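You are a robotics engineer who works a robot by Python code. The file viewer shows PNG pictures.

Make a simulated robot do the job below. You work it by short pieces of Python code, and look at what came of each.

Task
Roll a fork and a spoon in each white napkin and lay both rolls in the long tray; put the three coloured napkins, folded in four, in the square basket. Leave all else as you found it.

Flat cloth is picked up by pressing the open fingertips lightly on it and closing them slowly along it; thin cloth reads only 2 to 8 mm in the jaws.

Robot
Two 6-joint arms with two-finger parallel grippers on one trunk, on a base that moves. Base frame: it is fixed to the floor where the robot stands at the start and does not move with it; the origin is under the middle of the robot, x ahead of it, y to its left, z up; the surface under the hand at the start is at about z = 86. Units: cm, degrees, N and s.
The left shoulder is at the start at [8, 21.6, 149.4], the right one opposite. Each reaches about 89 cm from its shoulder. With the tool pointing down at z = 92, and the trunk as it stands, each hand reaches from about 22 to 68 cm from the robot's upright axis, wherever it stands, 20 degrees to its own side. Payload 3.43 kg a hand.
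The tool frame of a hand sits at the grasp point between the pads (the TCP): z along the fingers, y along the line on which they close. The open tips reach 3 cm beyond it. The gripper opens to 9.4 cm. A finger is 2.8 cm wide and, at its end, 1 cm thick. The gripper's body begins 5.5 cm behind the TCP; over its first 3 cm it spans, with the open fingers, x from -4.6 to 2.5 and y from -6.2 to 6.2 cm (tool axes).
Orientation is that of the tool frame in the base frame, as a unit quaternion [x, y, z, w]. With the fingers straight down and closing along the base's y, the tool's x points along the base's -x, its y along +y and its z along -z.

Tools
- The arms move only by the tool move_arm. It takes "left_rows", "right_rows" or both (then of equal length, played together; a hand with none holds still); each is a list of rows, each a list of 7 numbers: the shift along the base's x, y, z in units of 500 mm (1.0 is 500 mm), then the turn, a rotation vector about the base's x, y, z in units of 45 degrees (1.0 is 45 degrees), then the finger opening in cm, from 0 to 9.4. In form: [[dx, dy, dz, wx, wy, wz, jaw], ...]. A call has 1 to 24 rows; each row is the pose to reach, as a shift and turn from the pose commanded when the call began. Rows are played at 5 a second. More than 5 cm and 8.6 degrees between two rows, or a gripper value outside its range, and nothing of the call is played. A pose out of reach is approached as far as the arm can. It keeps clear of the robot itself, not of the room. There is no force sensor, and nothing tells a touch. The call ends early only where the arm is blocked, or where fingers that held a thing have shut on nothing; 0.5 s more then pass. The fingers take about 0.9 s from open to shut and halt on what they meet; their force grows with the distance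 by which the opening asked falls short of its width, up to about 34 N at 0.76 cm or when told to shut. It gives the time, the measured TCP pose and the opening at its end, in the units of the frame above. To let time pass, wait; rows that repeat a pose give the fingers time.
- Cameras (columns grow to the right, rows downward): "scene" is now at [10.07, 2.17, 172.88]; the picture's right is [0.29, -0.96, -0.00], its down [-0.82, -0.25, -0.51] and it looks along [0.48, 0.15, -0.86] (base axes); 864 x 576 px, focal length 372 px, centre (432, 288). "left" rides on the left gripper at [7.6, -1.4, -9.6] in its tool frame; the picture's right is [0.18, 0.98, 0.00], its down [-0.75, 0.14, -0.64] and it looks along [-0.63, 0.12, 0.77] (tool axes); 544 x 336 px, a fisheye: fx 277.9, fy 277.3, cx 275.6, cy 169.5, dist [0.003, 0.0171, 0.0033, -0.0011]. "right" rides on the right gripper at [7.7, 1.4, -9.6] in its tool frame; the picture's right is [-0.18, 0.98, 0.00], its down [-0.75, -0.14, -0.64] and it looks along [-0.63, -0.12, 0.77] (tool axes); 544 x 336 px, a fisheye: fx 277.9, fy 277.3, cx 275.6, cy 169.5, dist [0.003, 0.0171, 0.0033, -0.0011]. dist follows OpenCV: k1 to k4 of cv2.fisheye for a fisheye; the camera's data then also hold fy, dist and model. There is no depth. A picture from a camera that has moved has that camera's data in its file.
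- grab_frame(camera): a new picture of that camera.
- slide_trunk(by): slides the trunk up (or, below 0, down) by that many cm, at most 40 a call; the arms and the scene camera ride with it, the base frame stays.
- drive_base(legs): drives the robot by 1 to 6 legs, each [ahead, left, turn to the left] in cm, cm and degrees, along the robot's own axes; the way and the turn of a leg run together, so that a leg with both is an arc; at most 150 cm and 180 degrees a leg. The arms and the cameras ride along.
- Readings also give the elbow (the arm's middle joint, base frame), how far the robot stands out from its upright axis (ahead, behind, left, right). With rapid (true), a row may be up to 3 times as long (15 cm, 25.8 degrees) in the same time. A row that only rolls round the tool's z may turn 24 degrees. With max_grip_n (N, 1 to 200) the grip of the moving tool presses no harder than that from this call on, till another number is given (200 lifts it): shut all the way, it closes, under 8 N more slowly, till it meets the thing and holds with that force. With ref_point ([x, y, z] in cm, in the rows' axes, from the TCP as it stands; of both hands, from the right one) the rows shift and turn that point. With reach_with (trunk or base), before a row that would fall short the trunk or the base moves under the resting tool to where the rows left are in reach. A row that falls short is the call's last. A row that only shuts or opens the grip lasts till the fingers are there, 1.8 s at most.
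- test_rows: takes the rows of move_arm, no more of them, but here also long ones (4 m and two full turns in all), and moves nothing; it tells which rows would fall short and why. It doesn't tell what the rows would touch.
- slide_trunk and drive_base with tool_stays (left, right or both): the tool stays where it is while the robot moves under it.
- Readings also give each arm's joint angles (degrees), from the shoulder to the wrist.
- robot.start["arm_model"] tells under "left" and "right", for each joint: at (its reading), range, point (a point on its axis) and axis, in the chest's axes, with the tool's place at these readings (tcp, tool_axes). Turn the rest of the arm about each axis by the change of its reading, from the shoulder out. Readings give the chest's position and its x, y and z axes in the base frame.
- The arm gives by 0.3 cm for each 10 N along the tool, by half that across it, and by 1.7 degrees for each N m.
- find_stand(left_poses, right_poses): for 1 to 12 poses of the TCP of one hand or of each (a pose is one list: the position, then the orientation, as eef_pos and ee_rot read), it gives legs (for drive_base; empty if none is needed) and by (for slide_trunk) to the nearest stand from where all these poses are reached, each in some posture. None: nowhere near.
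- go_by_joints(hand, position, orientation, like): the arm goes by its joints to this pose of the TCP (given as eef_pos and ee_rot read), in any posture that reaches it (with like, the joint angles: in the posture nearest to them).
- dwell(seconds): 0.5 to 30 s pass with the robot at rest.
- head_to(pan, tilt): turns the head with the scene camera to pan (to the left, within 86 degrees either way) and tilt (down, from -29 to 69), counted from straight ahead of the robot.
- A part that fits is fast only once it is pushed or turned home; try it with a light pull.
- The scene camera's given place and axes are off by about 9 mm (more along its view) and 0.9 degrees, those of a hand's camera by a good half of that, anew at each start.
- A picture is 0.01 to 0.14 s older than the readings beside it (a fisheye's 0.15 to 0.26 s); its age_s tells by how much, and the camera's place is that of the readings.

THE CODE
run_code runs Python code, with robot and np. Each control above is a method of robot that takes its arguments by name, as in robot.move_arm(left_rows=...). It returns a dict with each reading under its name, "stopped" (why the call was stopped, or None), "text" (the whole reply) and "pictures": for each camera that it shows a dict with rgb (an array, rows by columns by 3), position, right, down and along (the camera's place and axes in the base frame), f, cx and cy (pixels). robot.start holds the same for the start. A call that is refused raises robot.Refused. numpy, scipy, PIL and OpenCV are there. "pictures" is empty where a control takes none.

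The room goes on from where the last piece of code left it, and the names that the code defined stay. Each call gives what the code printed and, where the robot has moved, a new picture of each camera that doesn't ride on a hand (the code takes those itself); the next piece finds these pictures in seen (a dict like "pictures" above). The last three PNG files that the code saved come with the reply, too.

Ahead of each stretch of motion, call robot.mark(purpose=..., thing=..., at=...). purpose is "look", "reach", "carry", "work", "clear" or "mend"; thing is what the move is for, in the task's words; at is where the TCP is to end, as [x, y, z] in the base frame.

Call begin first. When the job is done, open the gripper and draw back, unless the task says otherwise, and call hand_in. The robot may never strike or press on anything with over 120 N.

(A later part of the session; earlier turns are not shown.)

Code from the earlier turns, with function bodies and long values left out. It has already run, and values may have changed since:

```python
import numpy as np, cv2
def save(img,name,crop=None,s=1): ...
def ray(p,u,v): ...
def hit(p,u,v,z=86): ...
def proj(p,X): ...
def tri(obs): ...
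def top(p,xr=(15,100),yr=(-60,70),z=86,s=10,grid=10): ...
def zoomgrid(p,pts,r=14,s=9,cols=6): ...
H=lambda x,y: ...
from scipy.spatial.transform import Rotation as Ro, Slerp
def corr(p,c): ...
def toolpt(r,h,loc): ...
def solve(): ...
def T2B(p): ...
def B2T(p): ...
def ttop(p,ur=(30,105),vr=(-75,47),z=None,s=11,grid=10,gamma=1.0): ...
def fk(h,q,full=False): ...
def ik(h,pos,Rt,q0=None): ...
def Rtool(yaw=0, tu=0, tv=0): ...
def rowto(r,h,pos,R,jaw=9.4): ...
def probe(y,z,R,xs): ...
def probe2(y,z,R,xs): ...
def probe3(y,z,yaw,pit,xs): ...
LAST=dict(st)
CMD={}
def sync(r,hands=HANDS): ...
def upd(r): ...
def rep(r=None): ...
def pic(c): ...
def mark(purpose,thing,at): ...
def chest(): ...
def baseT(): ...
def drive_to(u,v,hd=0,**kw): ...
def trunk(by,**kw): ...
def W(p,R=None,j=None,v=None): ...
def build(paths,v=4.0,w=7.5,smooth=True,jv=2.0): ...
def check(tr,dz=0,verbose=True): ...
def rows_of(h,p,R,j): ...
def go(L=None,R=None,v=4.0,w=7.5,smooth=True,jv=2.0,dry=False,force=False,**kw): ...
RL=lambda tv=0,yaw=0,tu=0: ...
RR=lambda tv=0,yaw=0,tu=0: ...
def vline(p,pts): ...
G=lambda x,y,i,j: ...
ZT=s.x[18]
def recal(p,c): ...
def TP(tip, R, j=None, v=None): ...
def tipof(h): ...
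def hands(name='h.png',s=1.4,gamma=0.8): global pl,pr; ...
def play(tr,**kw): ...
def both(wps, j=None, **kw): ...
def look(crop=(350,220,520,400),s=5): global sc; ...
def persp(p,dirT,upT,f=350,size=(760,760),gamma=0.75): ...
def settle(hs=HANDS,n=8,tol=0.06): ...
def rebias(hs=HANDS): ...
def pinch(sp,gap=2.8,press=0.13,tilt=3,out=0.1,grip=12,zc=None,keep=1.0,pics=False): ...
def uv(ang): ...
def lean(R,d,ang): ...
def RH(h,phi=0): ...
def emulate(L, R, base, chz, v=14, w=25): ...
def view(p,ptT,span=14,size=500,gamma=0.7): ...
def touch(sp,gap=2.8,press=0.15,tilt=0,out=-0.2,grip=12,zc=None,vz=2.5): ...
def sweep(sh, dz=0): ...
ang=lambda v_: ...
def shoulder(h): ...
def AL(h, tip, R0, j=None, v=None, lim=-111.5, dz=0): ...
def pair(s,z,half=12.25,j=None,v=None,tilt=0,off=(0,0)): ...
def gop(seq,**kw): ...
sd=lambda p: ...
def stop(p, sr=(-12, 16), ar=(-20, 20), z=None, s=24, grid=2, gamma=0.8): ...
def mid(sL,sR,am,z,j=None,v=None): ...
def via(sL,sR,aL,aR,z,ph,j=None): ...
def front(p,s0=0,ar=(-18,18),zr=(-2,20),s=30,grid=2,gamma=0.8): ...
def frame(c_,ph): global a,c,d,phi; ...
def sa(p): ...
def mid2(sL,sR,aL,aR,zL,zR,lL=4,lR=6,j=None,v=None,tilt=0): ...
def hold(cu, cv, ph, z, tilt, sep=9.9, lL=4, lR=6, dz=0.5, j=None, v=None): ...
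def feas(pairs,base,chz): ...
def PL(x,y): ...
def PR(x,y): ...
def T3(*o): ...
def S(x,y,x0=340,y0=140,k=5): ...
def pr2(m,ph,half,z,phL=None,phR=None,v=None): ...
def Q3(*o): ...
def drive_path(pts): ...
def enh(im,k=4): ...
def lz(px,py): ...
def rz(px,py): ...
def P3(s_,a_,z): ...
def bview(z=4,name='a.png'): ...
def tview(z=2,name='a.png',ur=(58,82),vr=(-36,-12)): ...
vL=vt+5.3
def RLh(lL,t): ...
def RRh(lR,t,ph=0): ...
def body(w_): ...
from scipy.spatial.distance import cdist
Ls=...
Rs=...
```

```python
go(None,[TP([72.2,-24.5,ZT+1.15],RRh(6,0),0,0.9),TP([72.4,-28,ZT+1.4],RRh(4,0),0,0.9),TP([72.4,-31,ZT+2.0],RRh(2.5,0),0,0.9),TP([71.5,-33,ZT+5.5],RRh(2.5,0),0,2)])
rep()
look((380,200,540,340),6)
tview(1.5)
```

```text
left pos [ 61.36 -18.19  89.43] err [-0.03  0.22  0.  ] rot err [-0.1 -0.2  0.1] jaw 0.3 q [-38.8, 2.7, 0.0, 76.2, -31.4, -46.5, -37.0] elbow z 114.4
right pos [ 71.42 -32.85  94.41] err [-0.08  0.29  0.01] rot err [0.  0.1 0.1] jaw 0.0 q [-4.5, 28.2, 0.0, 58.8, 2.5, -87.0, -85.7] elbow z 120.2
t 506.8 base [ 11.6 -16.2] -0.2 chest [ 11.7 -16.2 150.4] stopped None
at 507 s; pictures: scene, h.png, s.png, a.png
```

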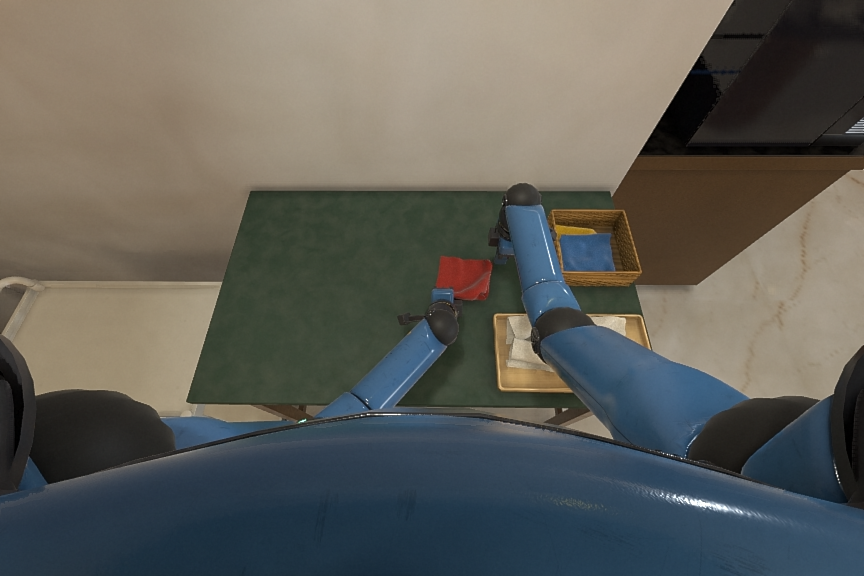

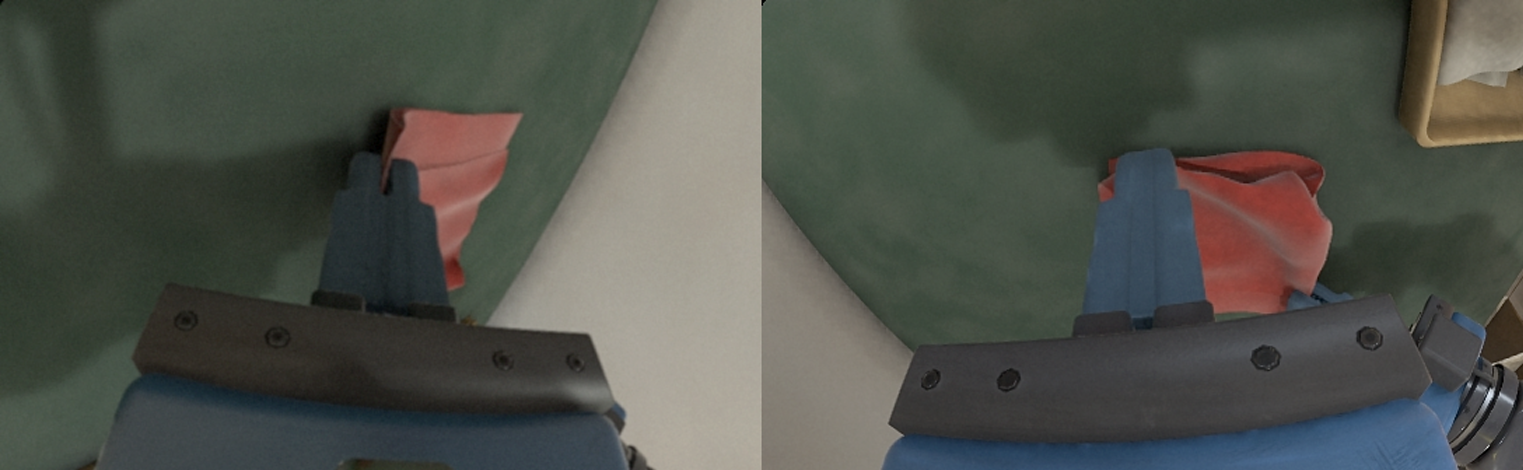

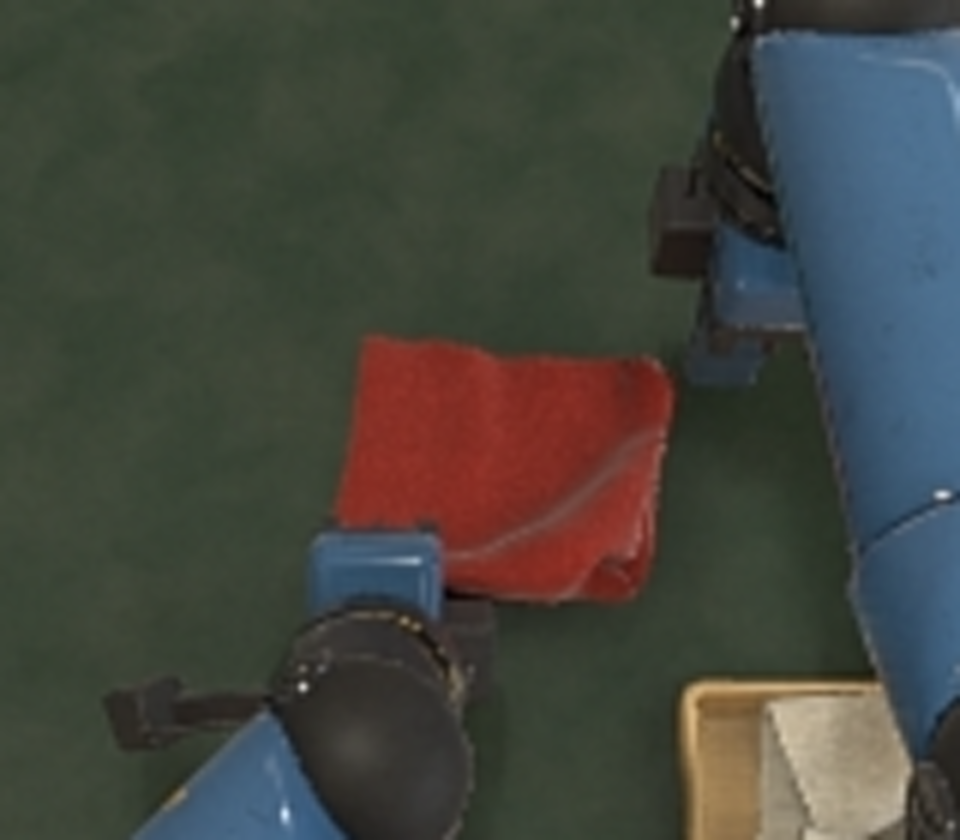

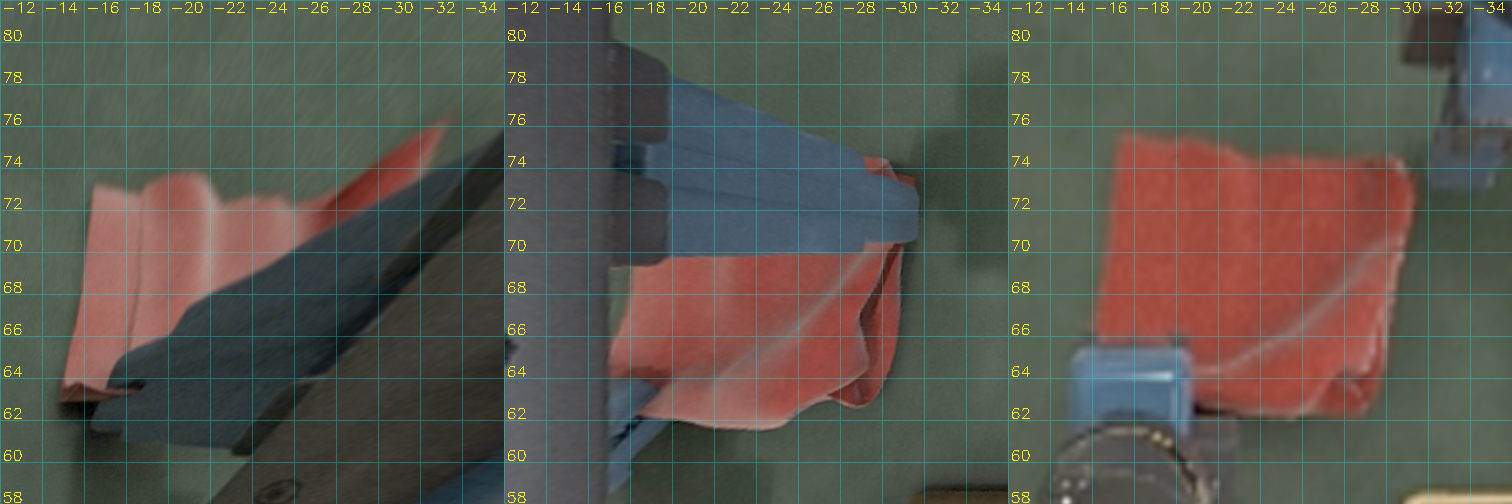

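```python
mark('mend','red napkin',[63.3,-28,ZT+3.4])
RL1=RLh(4.5,-8);RR1=RRh(5.5,-6,-3)
Ls=[TP([63.4,vL,ZT+1.15],RLh(4,-24),None,2),TP([63.4,vL,ZT+1.0],RL1,None,2),TP([63.4,vL,ZT+1.0],RL1,None,2)]
Rs=[TP([66.5,-30.5,ZT+6],RRh(4.5,-3,-2),2.6,3),TP([62.6,-28.3,ZT+4.2],RR1,3.8,2),TP([62.5,-28.2,ZT+3.0],RR1,3.8,1)]
go(Ls,Rs,max_grip_n=18)
rep()
look((380,200,540,340),6)
tview(1.5)
```

```text
left pos [ 62.97 -18.1   89.98] err [-0.01  0.23  0.11] rot err [-0.1 -0.1  0.2] jaw 0.3 q [-28.3, 17.9, 0.0, 66.4, 0.3, -75.0, -61.9] elbow z 117.1
right pos [ 62.13 -28.19  91.94] err [-0.04  0.28  0.07] rot err [-0.1  0.   0.3] jaw 3.9 q [-11.0, 8.7, 0.0, 82.8, 3.8, -84.4, -76.7] elbow z 115.2
t 509.6 base [ 11.6 -16.2] -0.2 chest [ 11.7 -16.2 150.4] stopped None
at 510 s; pictures: scene, h.png, s.png, a.png
```

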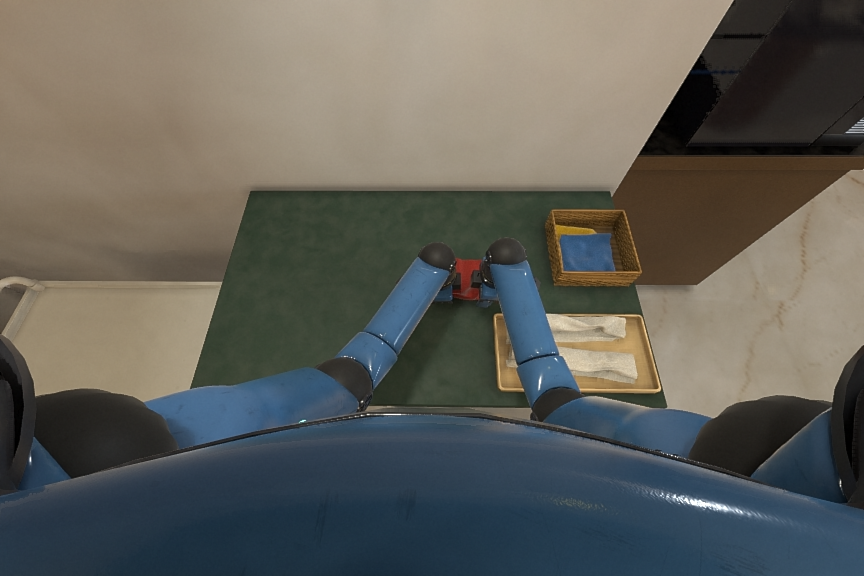

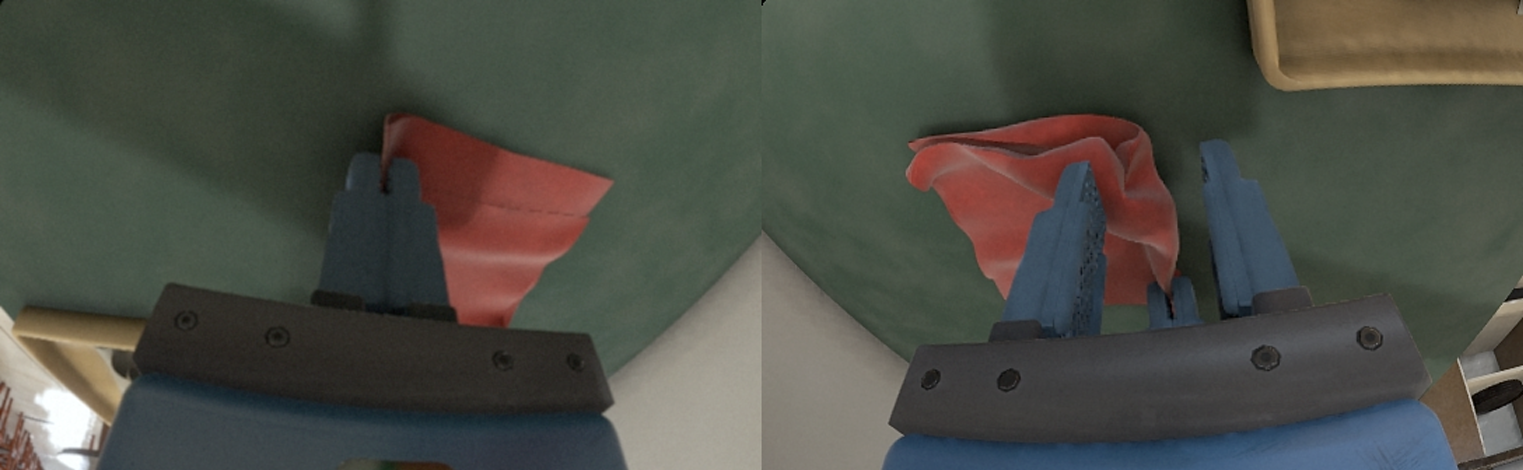

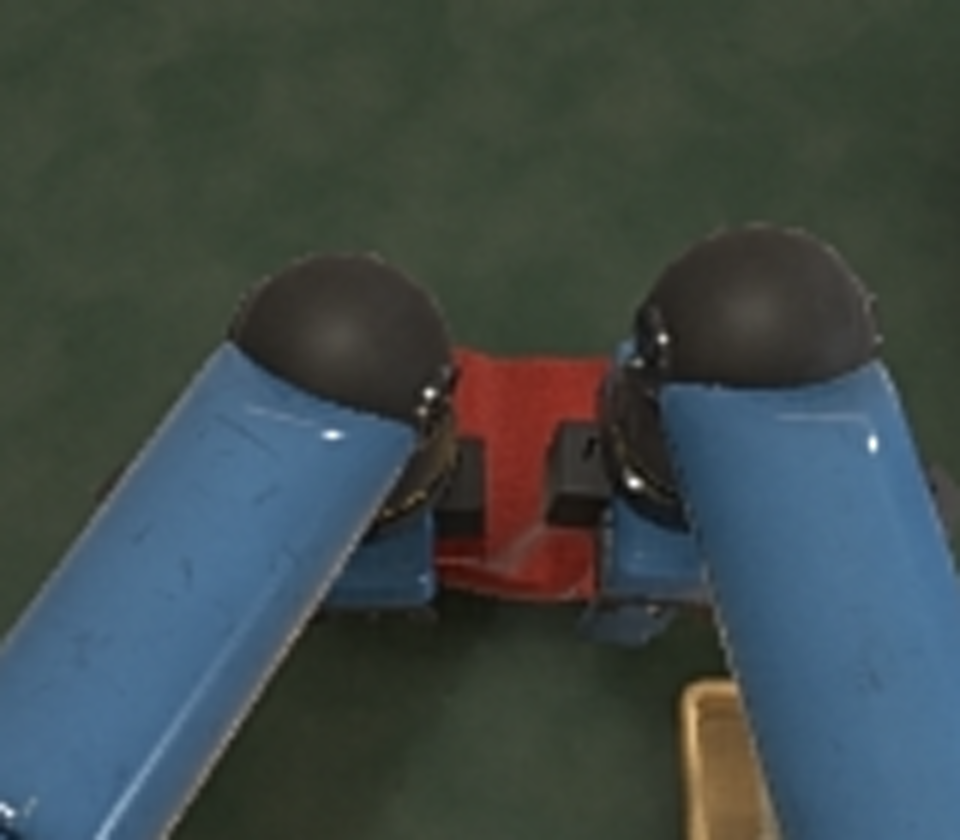

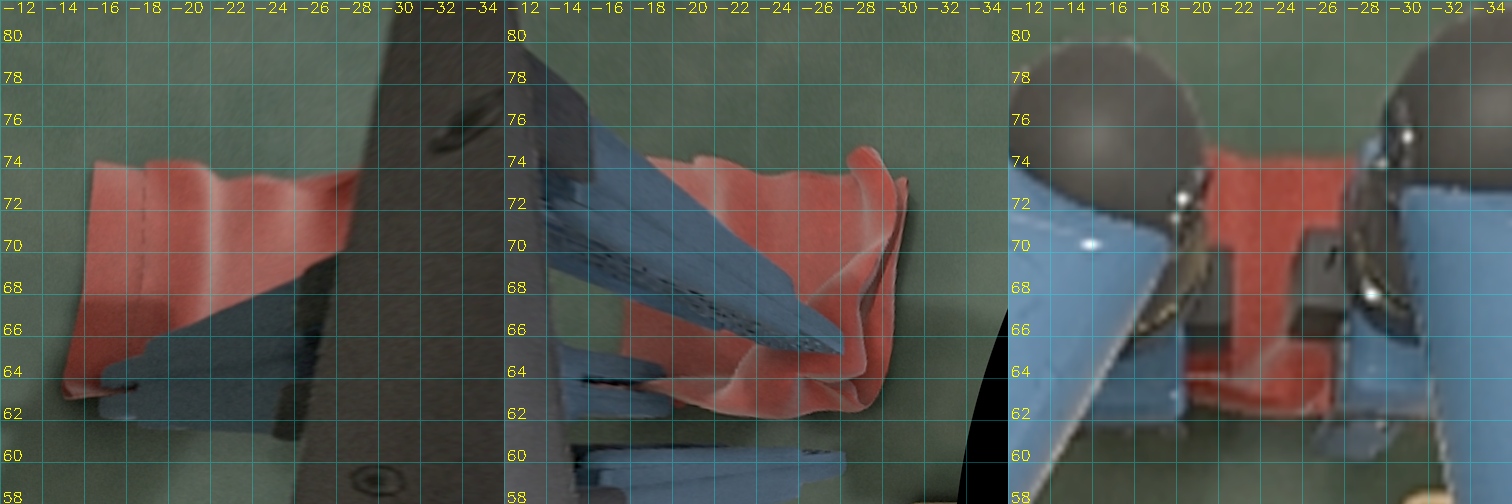

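```python
go(None,[TP([62.9,-28.1,ZT+1.6],RR1,3.8,1.0),TP([62.9,-28.1,ZT+0.45],RR1,3.8,0.7)],max_grip_n=18)
print('touch',(B2T(LAST['right_eef_pos'])-CMD['right'][0]).round(2))
hands('h0.png')
n=8;a_=np.linspace(0,1,n+1)[1:,None]
play({'right':(CMD['right'][0]+a_*np.array([0.6,0,0]),Ro.concatenate([CMD['right'][1]]*n),np.zeros(n))})
if LAST['right_opening']>0.6: settle(['right'])
rep()
hands()
```

```text
touch [-0.05  0.28  0.13]
left pos [ 62.95 -18.1   89.98] err [-0.03  0.23  0.11] rot err [-0.1 -0.1  0.2] jaw 0.3 q [-28.3, 17.9, 0.0, 66.4, 0.3, -75.0, -61.9] elbow z 117.1
right pos [ 63.14 -28.09  89.44] err [-0.03  0.29  0.12] rot err [-0.1  0.   0.3] jaw 0.3 q [-10.8, 11.0, 0.0, 75.2, 3.9, -79.2, -77.2] elbow z 115.6
t 514.2 base [ 11.6 -16.2] -0.2 chest [ 11.7 -16.2 150.4] stopped None
at 514 s; pictures: scene, h0.png, h.png
```

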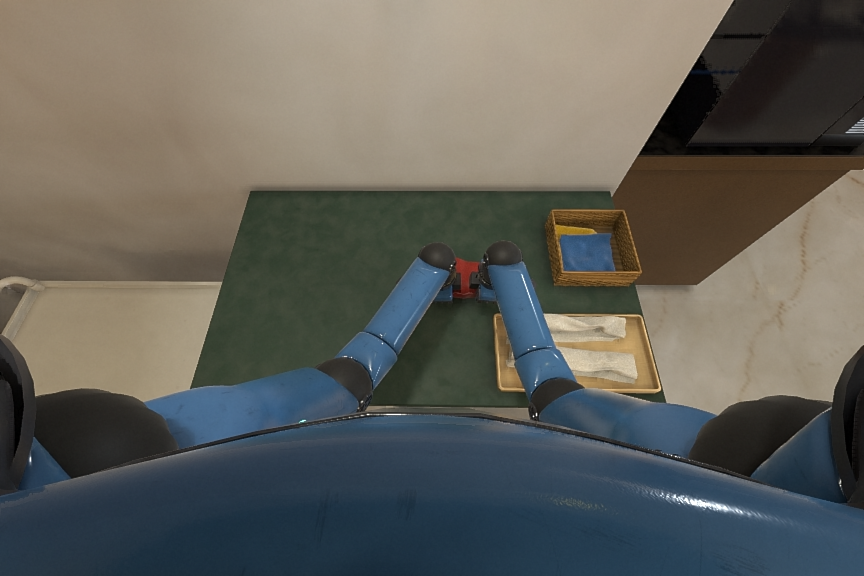

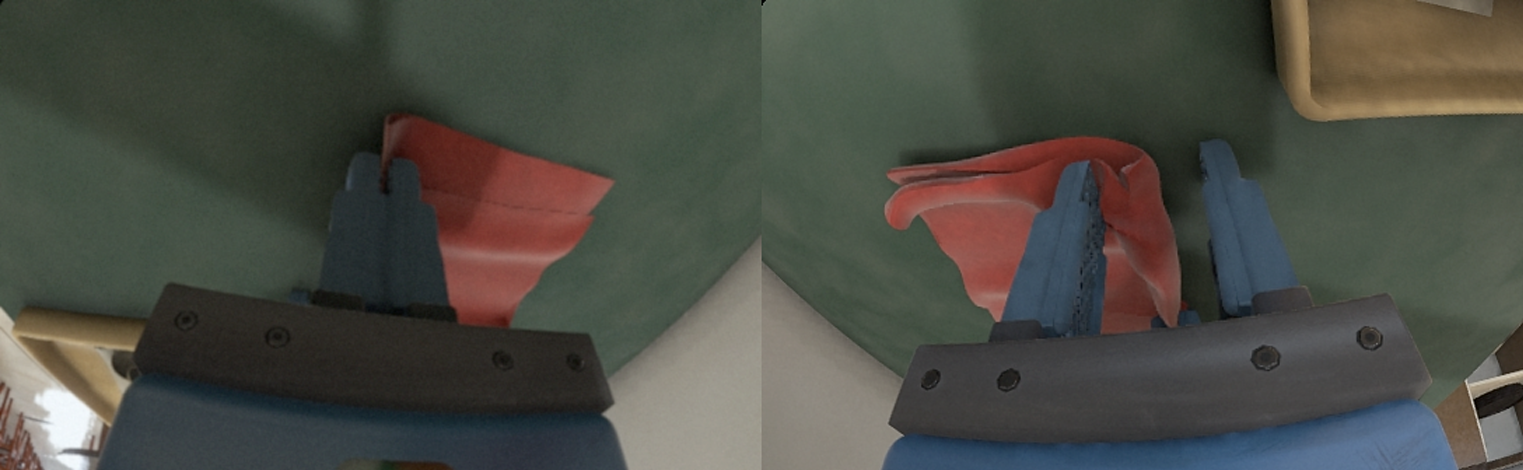

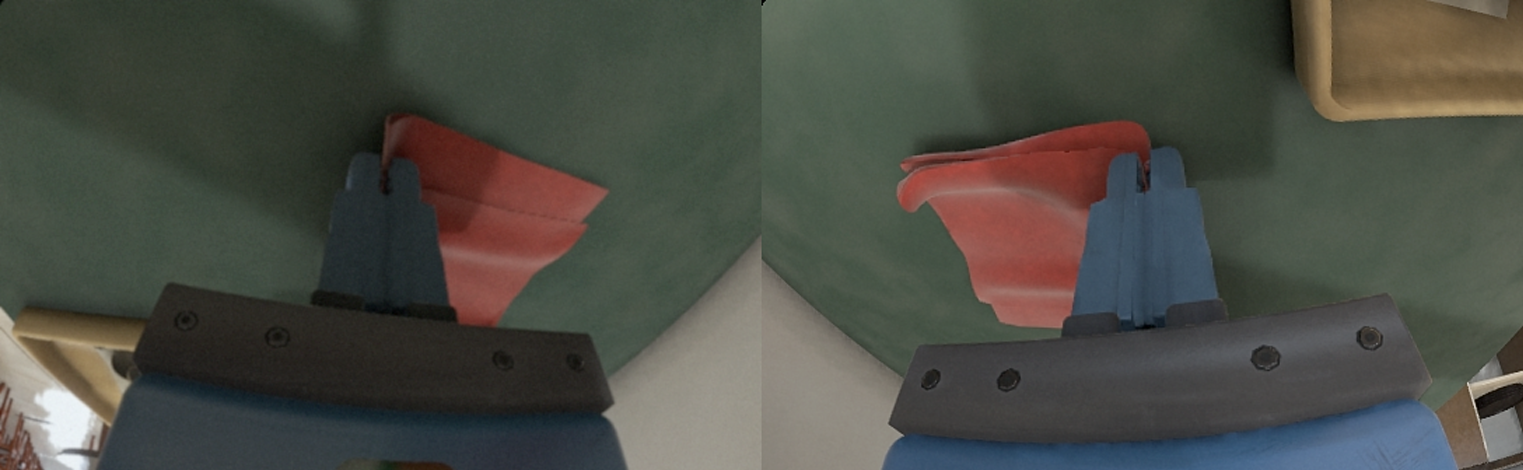

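```python
kb2=dict(sep=9.9,lL=4.5,lR=5.5,dz=-0.3)
vm=(vL-28.1)/2
mark('carry','red napkin',[80,-57.7,ZT+7])
gop([hold(63.9,vm,-90.5,4.5,-8,v=1.5,**kb2)])
print(LAST['left_opening'],LAST['right_opening'])
hands('h0.png')
assert LAST['left_opening']>0.12 and LAST['right_opening']>0.12
gop([hold(64.5,vm,-90,11,-12,v=2,**kb2),hold(62,vm,-90,19.5,-24,v=2.5,**kb2)])
rep()
look((380,160,560,340),5)
```

```text
0.3 0.3
left pos [ 60.62 -17.91 108.22] err [-0.16  0.24  0.08] rot err [-0.5  0.2 -0.2] jaw 0.3 q [-33.2, 9.1, 0.0, 109.0, -8.5, -95.1, -60.3] elbow z 115.2
right pos [ 60.65 -28.28 107.95] err [-0.14  0.29  0.12] rot err [-0.  -0.2 -0. ] jaw 0.3 q [-13.0, 0.5, 0.0, 118.8, 0.1, -94.6, -78.2] elbow z 114.2
t 516.9 base [ 11.5 -16.2] -0.2 chest [ 11.6 -16.2 150.4] stopped None
at 518 s; pictures: scene, h0.png, h.png, s.png
```

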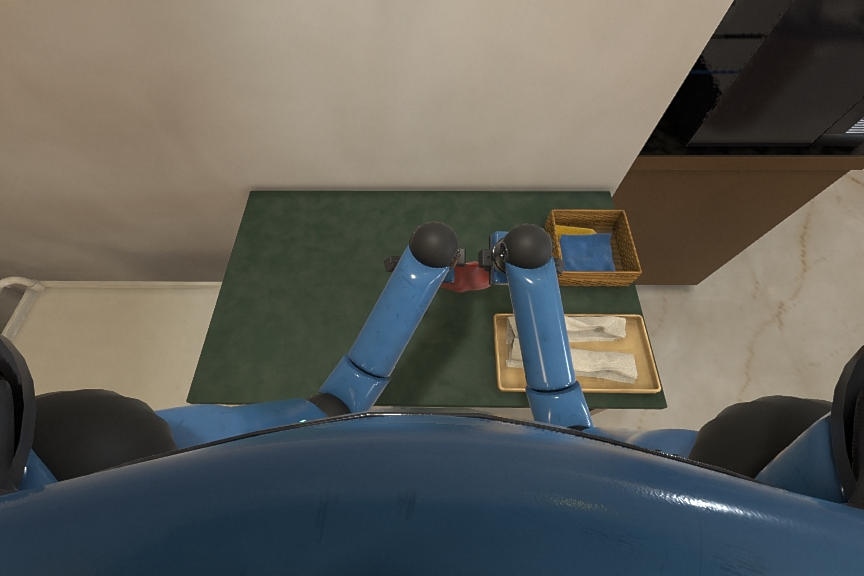

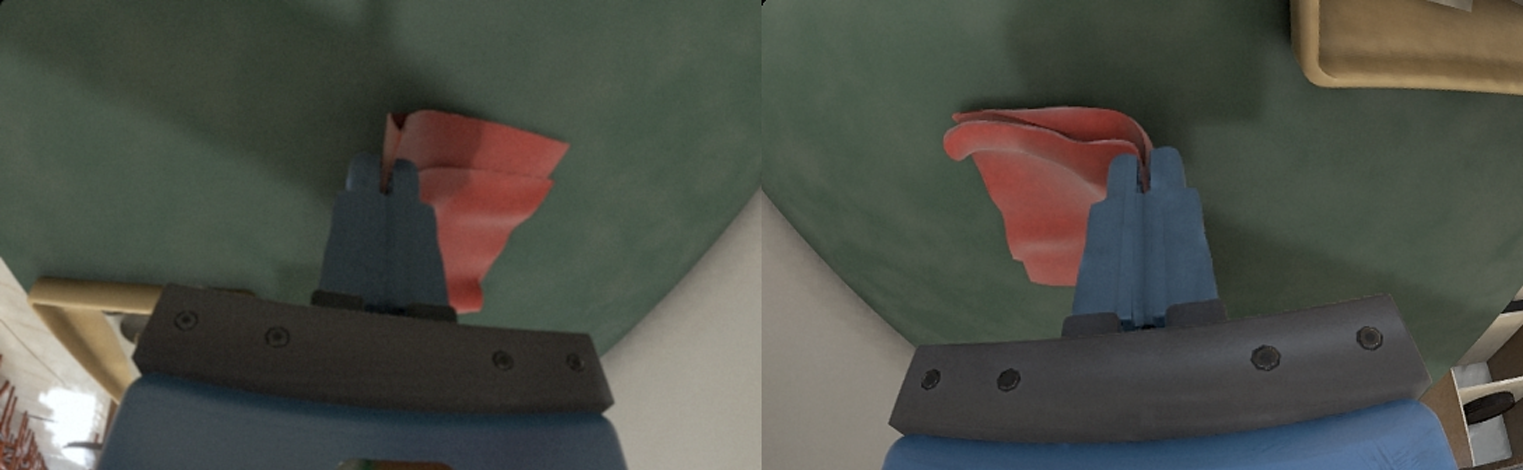

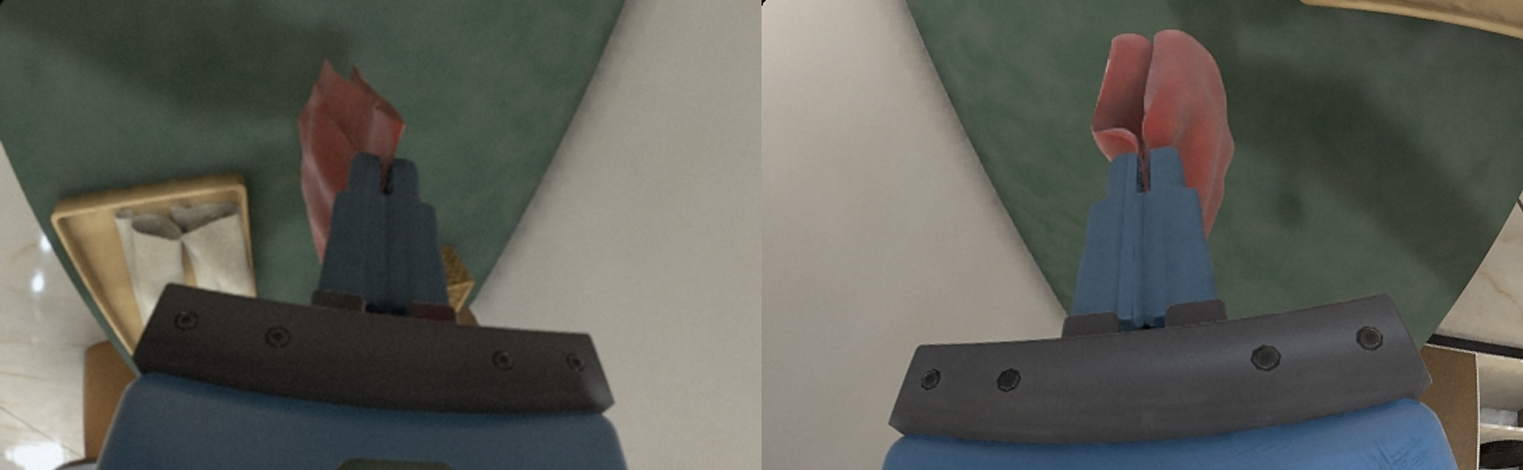

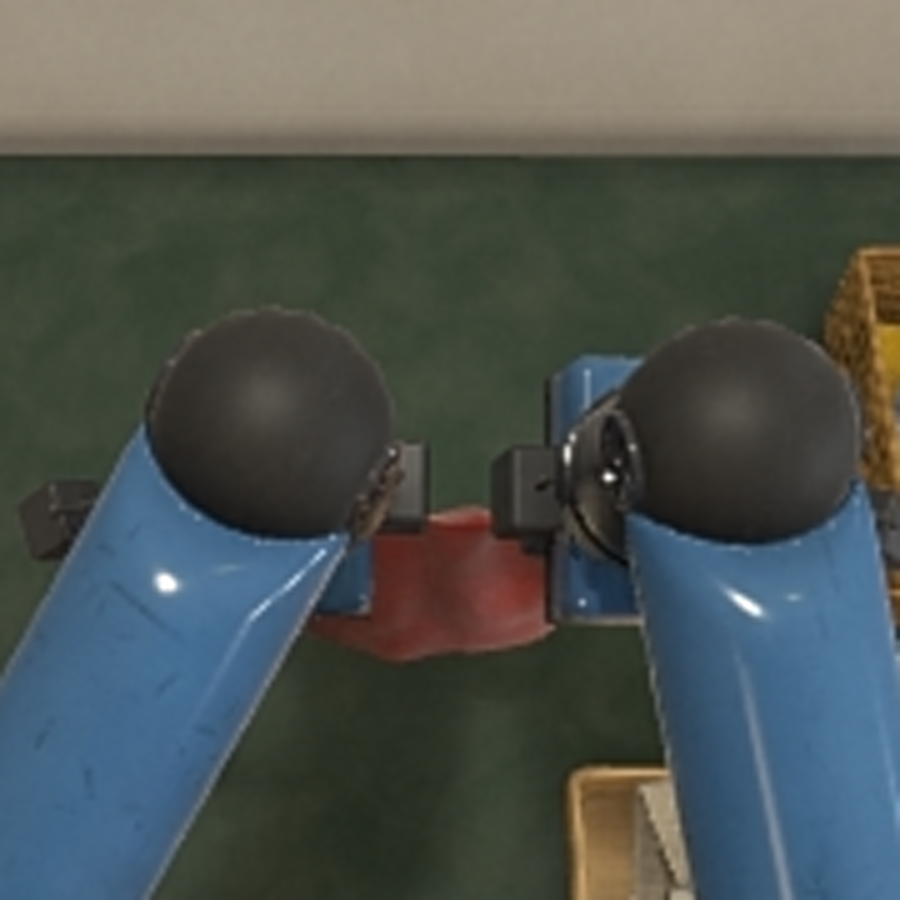

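```python
vb=-57.8
PATH=[(65.5,16.5,-28,2),(70.5,13.4,-26,2),(74.8,10.0,-24,2),(78.2,7.0,-23,1.5),(80.8,4.2,-23,1.0)]
print(feas([hold(u,vb,-90,z,t,**kb2) for u,z,t,v in PATH],(12,-50.5),150.4))
r=drive_to(12.0,-50.6);rep()
look((380,140,580,320),5)
bview(7.7)
```

```text
[(np.float64(0.0), 20, -84, 29), (np.float64(0.0), 48, -84, 28)]
left pos [ 61.04 -51.72 108.15] err [0. 0. 0.] rot err [0. 0. 0.] jaw 0.3 q [-33.2, 9.1, 0.0, 108.9, -8.4, -95.1, -60.4] elbow z 115.2
right pos [ 61.04 -62.09 107.91] err [0. 0. 0.] rot err [0. 0. 0.] jaw 0.3 q [-13.0, 0.6, 0.0, 118.7, 0.1, -94.6, -78.2] elbow z 114.2
t 520.8 base [ 12.3 -50.4] 0.1 chest [ 12.  -49.9 150.4] stopped None
at 521 s; pictures: scene, h.png, s.png, a.png
```

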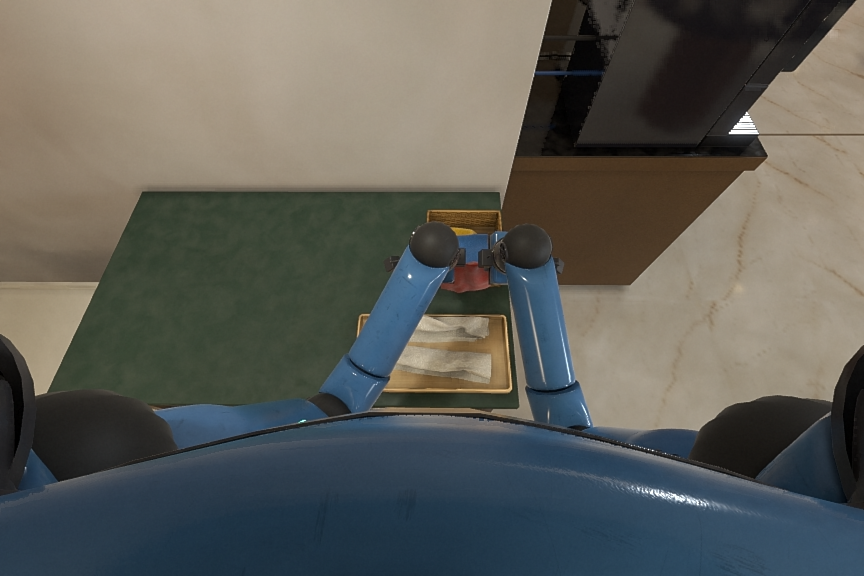

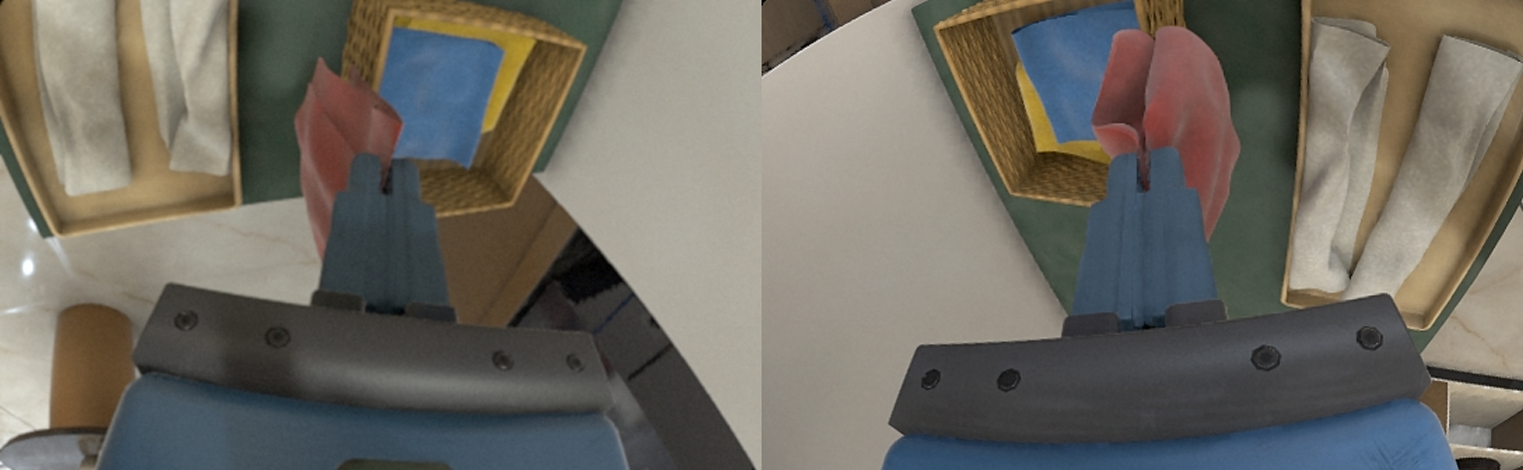

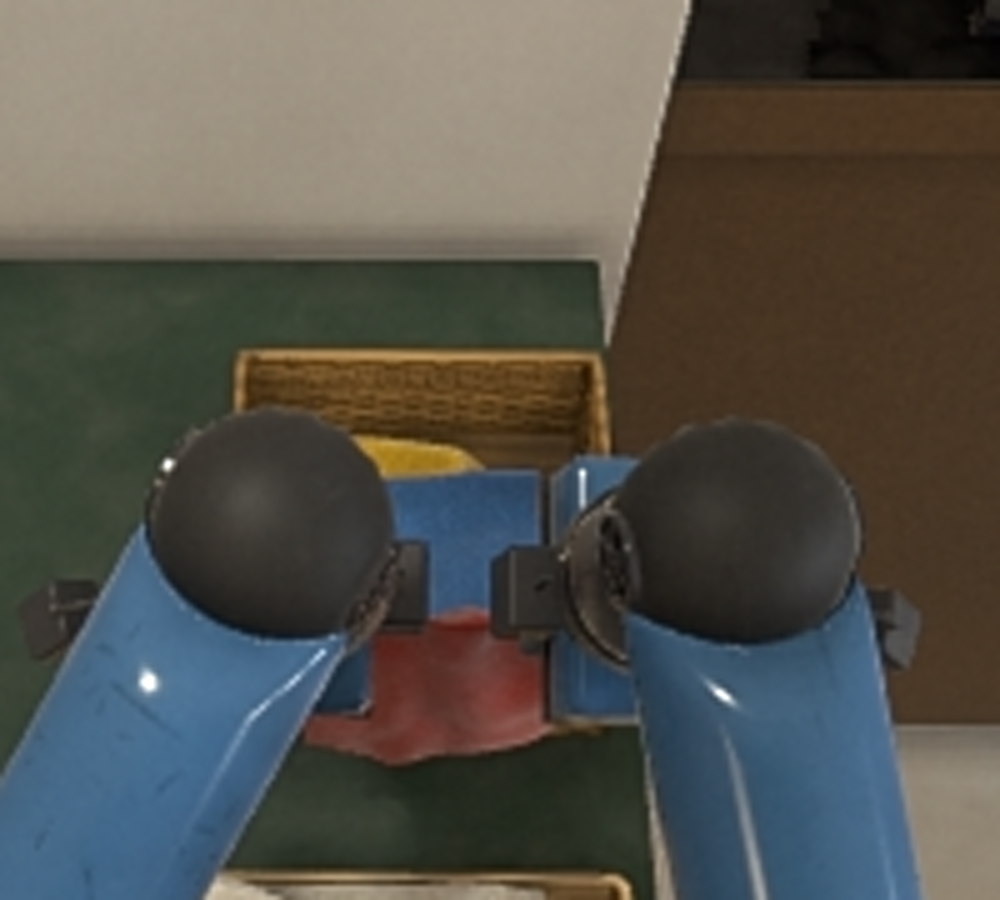

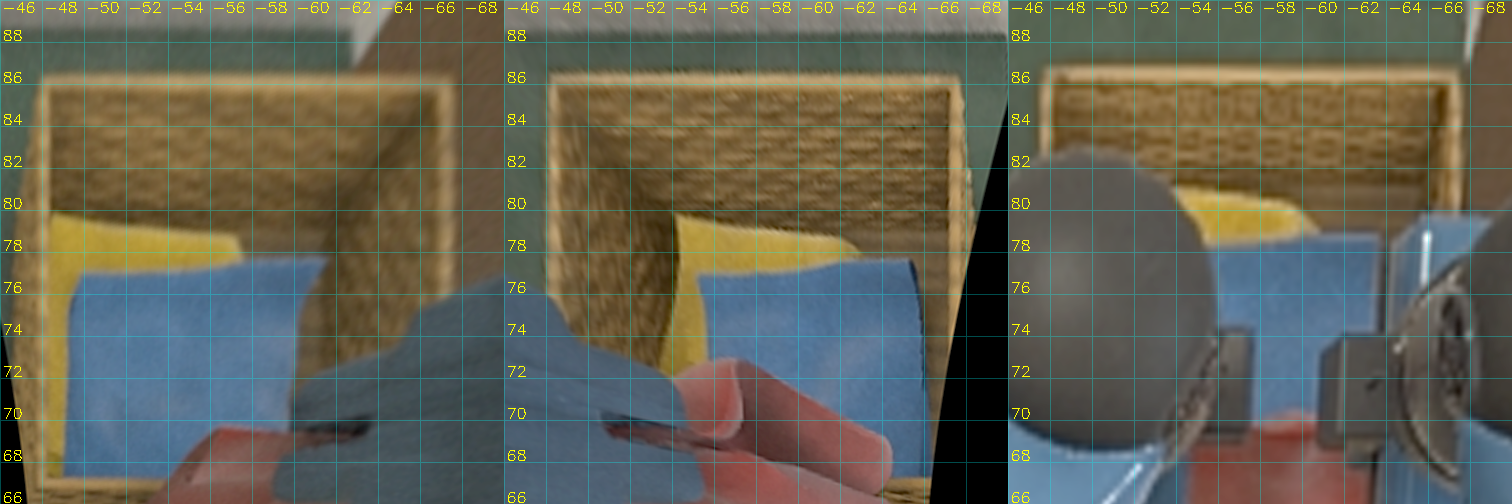

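```python
PATH=[(60.0,19.0,-16,2),(60.6,17.3,-18,2),(65.5,15.6,-25,2),(70.5,13.2,-26,2),(74.8,10.0,-26,2),(78.2,7.0,-26,1.5),(80.8,4.3,-26,1.0)]
print(feas([hold(u,vb,-90,z,t,**kb2) for u,z,t,v in PATH],baseT()[:2],150.4))
gop([hold(u,vb,-90,z,t,v=v,**kb2) for u,z,t,v in PATH[:4]])
look((380,140,580,320),5)
bview(7.7)
```

```text
[(np.float64(0.0), 28, -103, 29), (np.float64(0.0), 51, -103, 28)]
at 524 s; pictures: scene, h.png, s.png, a.png
```

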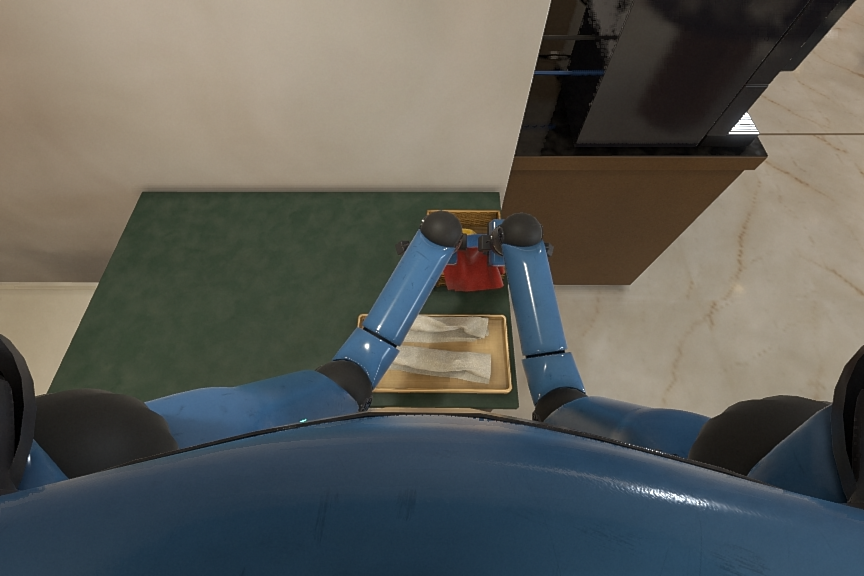

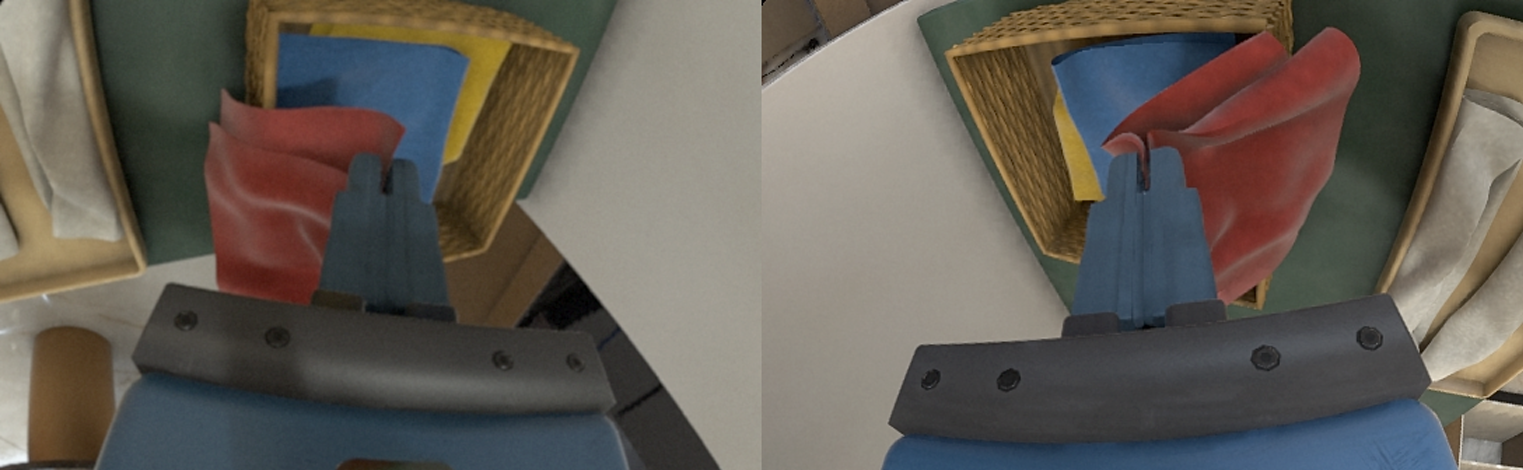

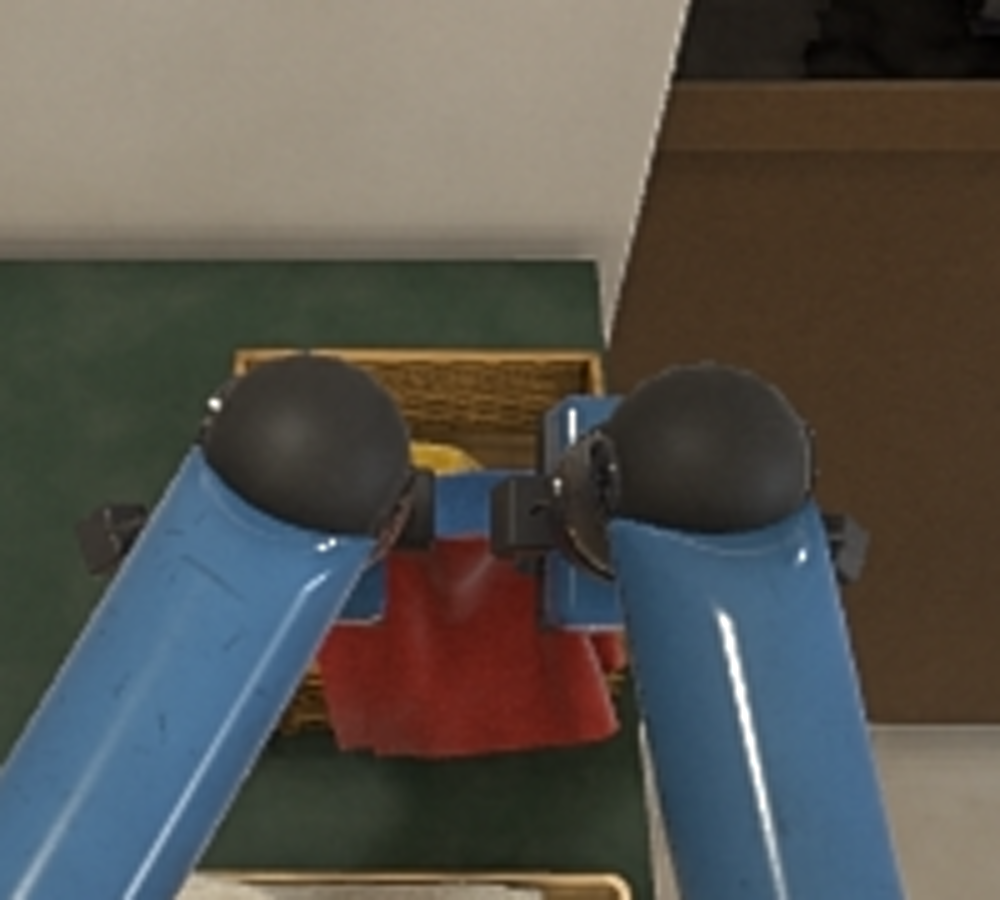

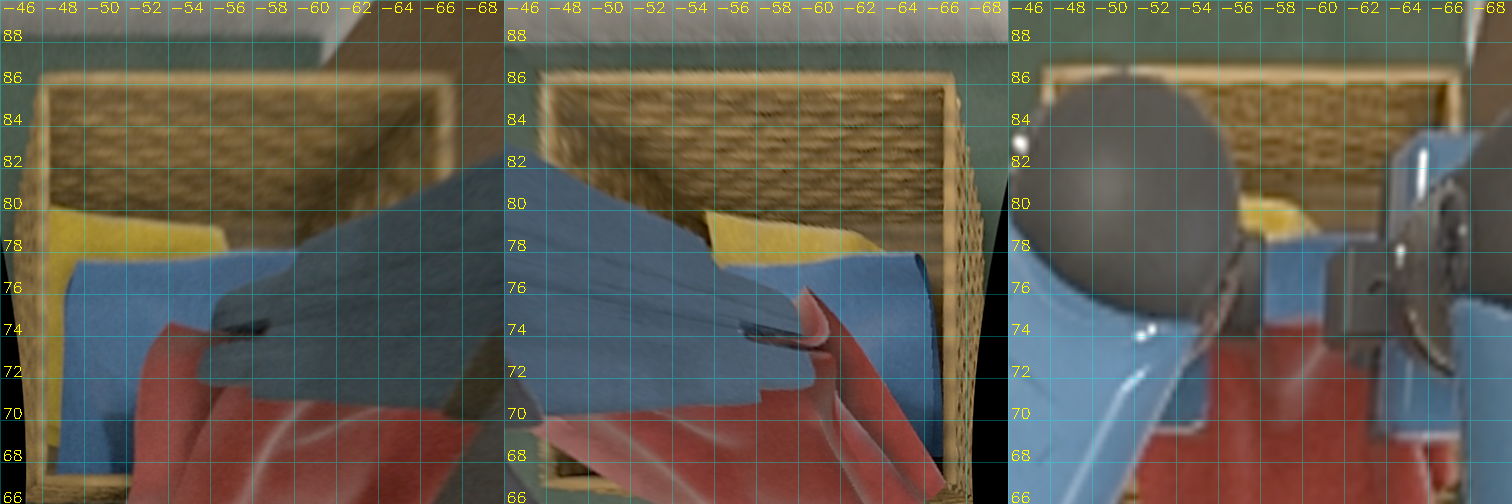

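```python
vb=-56.9
gop([hold(u,vb,ph,z,t,v=v,**kb2) for (u,z,t,v),ph in zip(PATH[4:],(-92,-93.5,-94))])
rep()
look((380,140,580,320),5)
bview(3.5)
```

```text
left pos [ 79.94 -51.91  92.81] err [ 0.09 -0.28 -0.08] rot err [-0.2  0.3 -0.1] jaw 0.3 q [-22.2, 41.1, 0.0, 29.1, -4.9, -44.3, -70.1] elbow z 125.5
right pos [ 79.23 -62.26  92.51] err [ 0.1  -0.22 -0.08] rot err [0.1 0.  0. ] jaw 0.3 q [-9.3, 27.8, 0.0, 52.2, -0.2, -53.5, -77.9] elbow z 120.1
t 526.8 base [ 12.3 -50.4] 0.1 chest [ 12.1 -50.2 150.4] stopped None
at 527 s; pictures: scene, h.png, s.png, a.png
```

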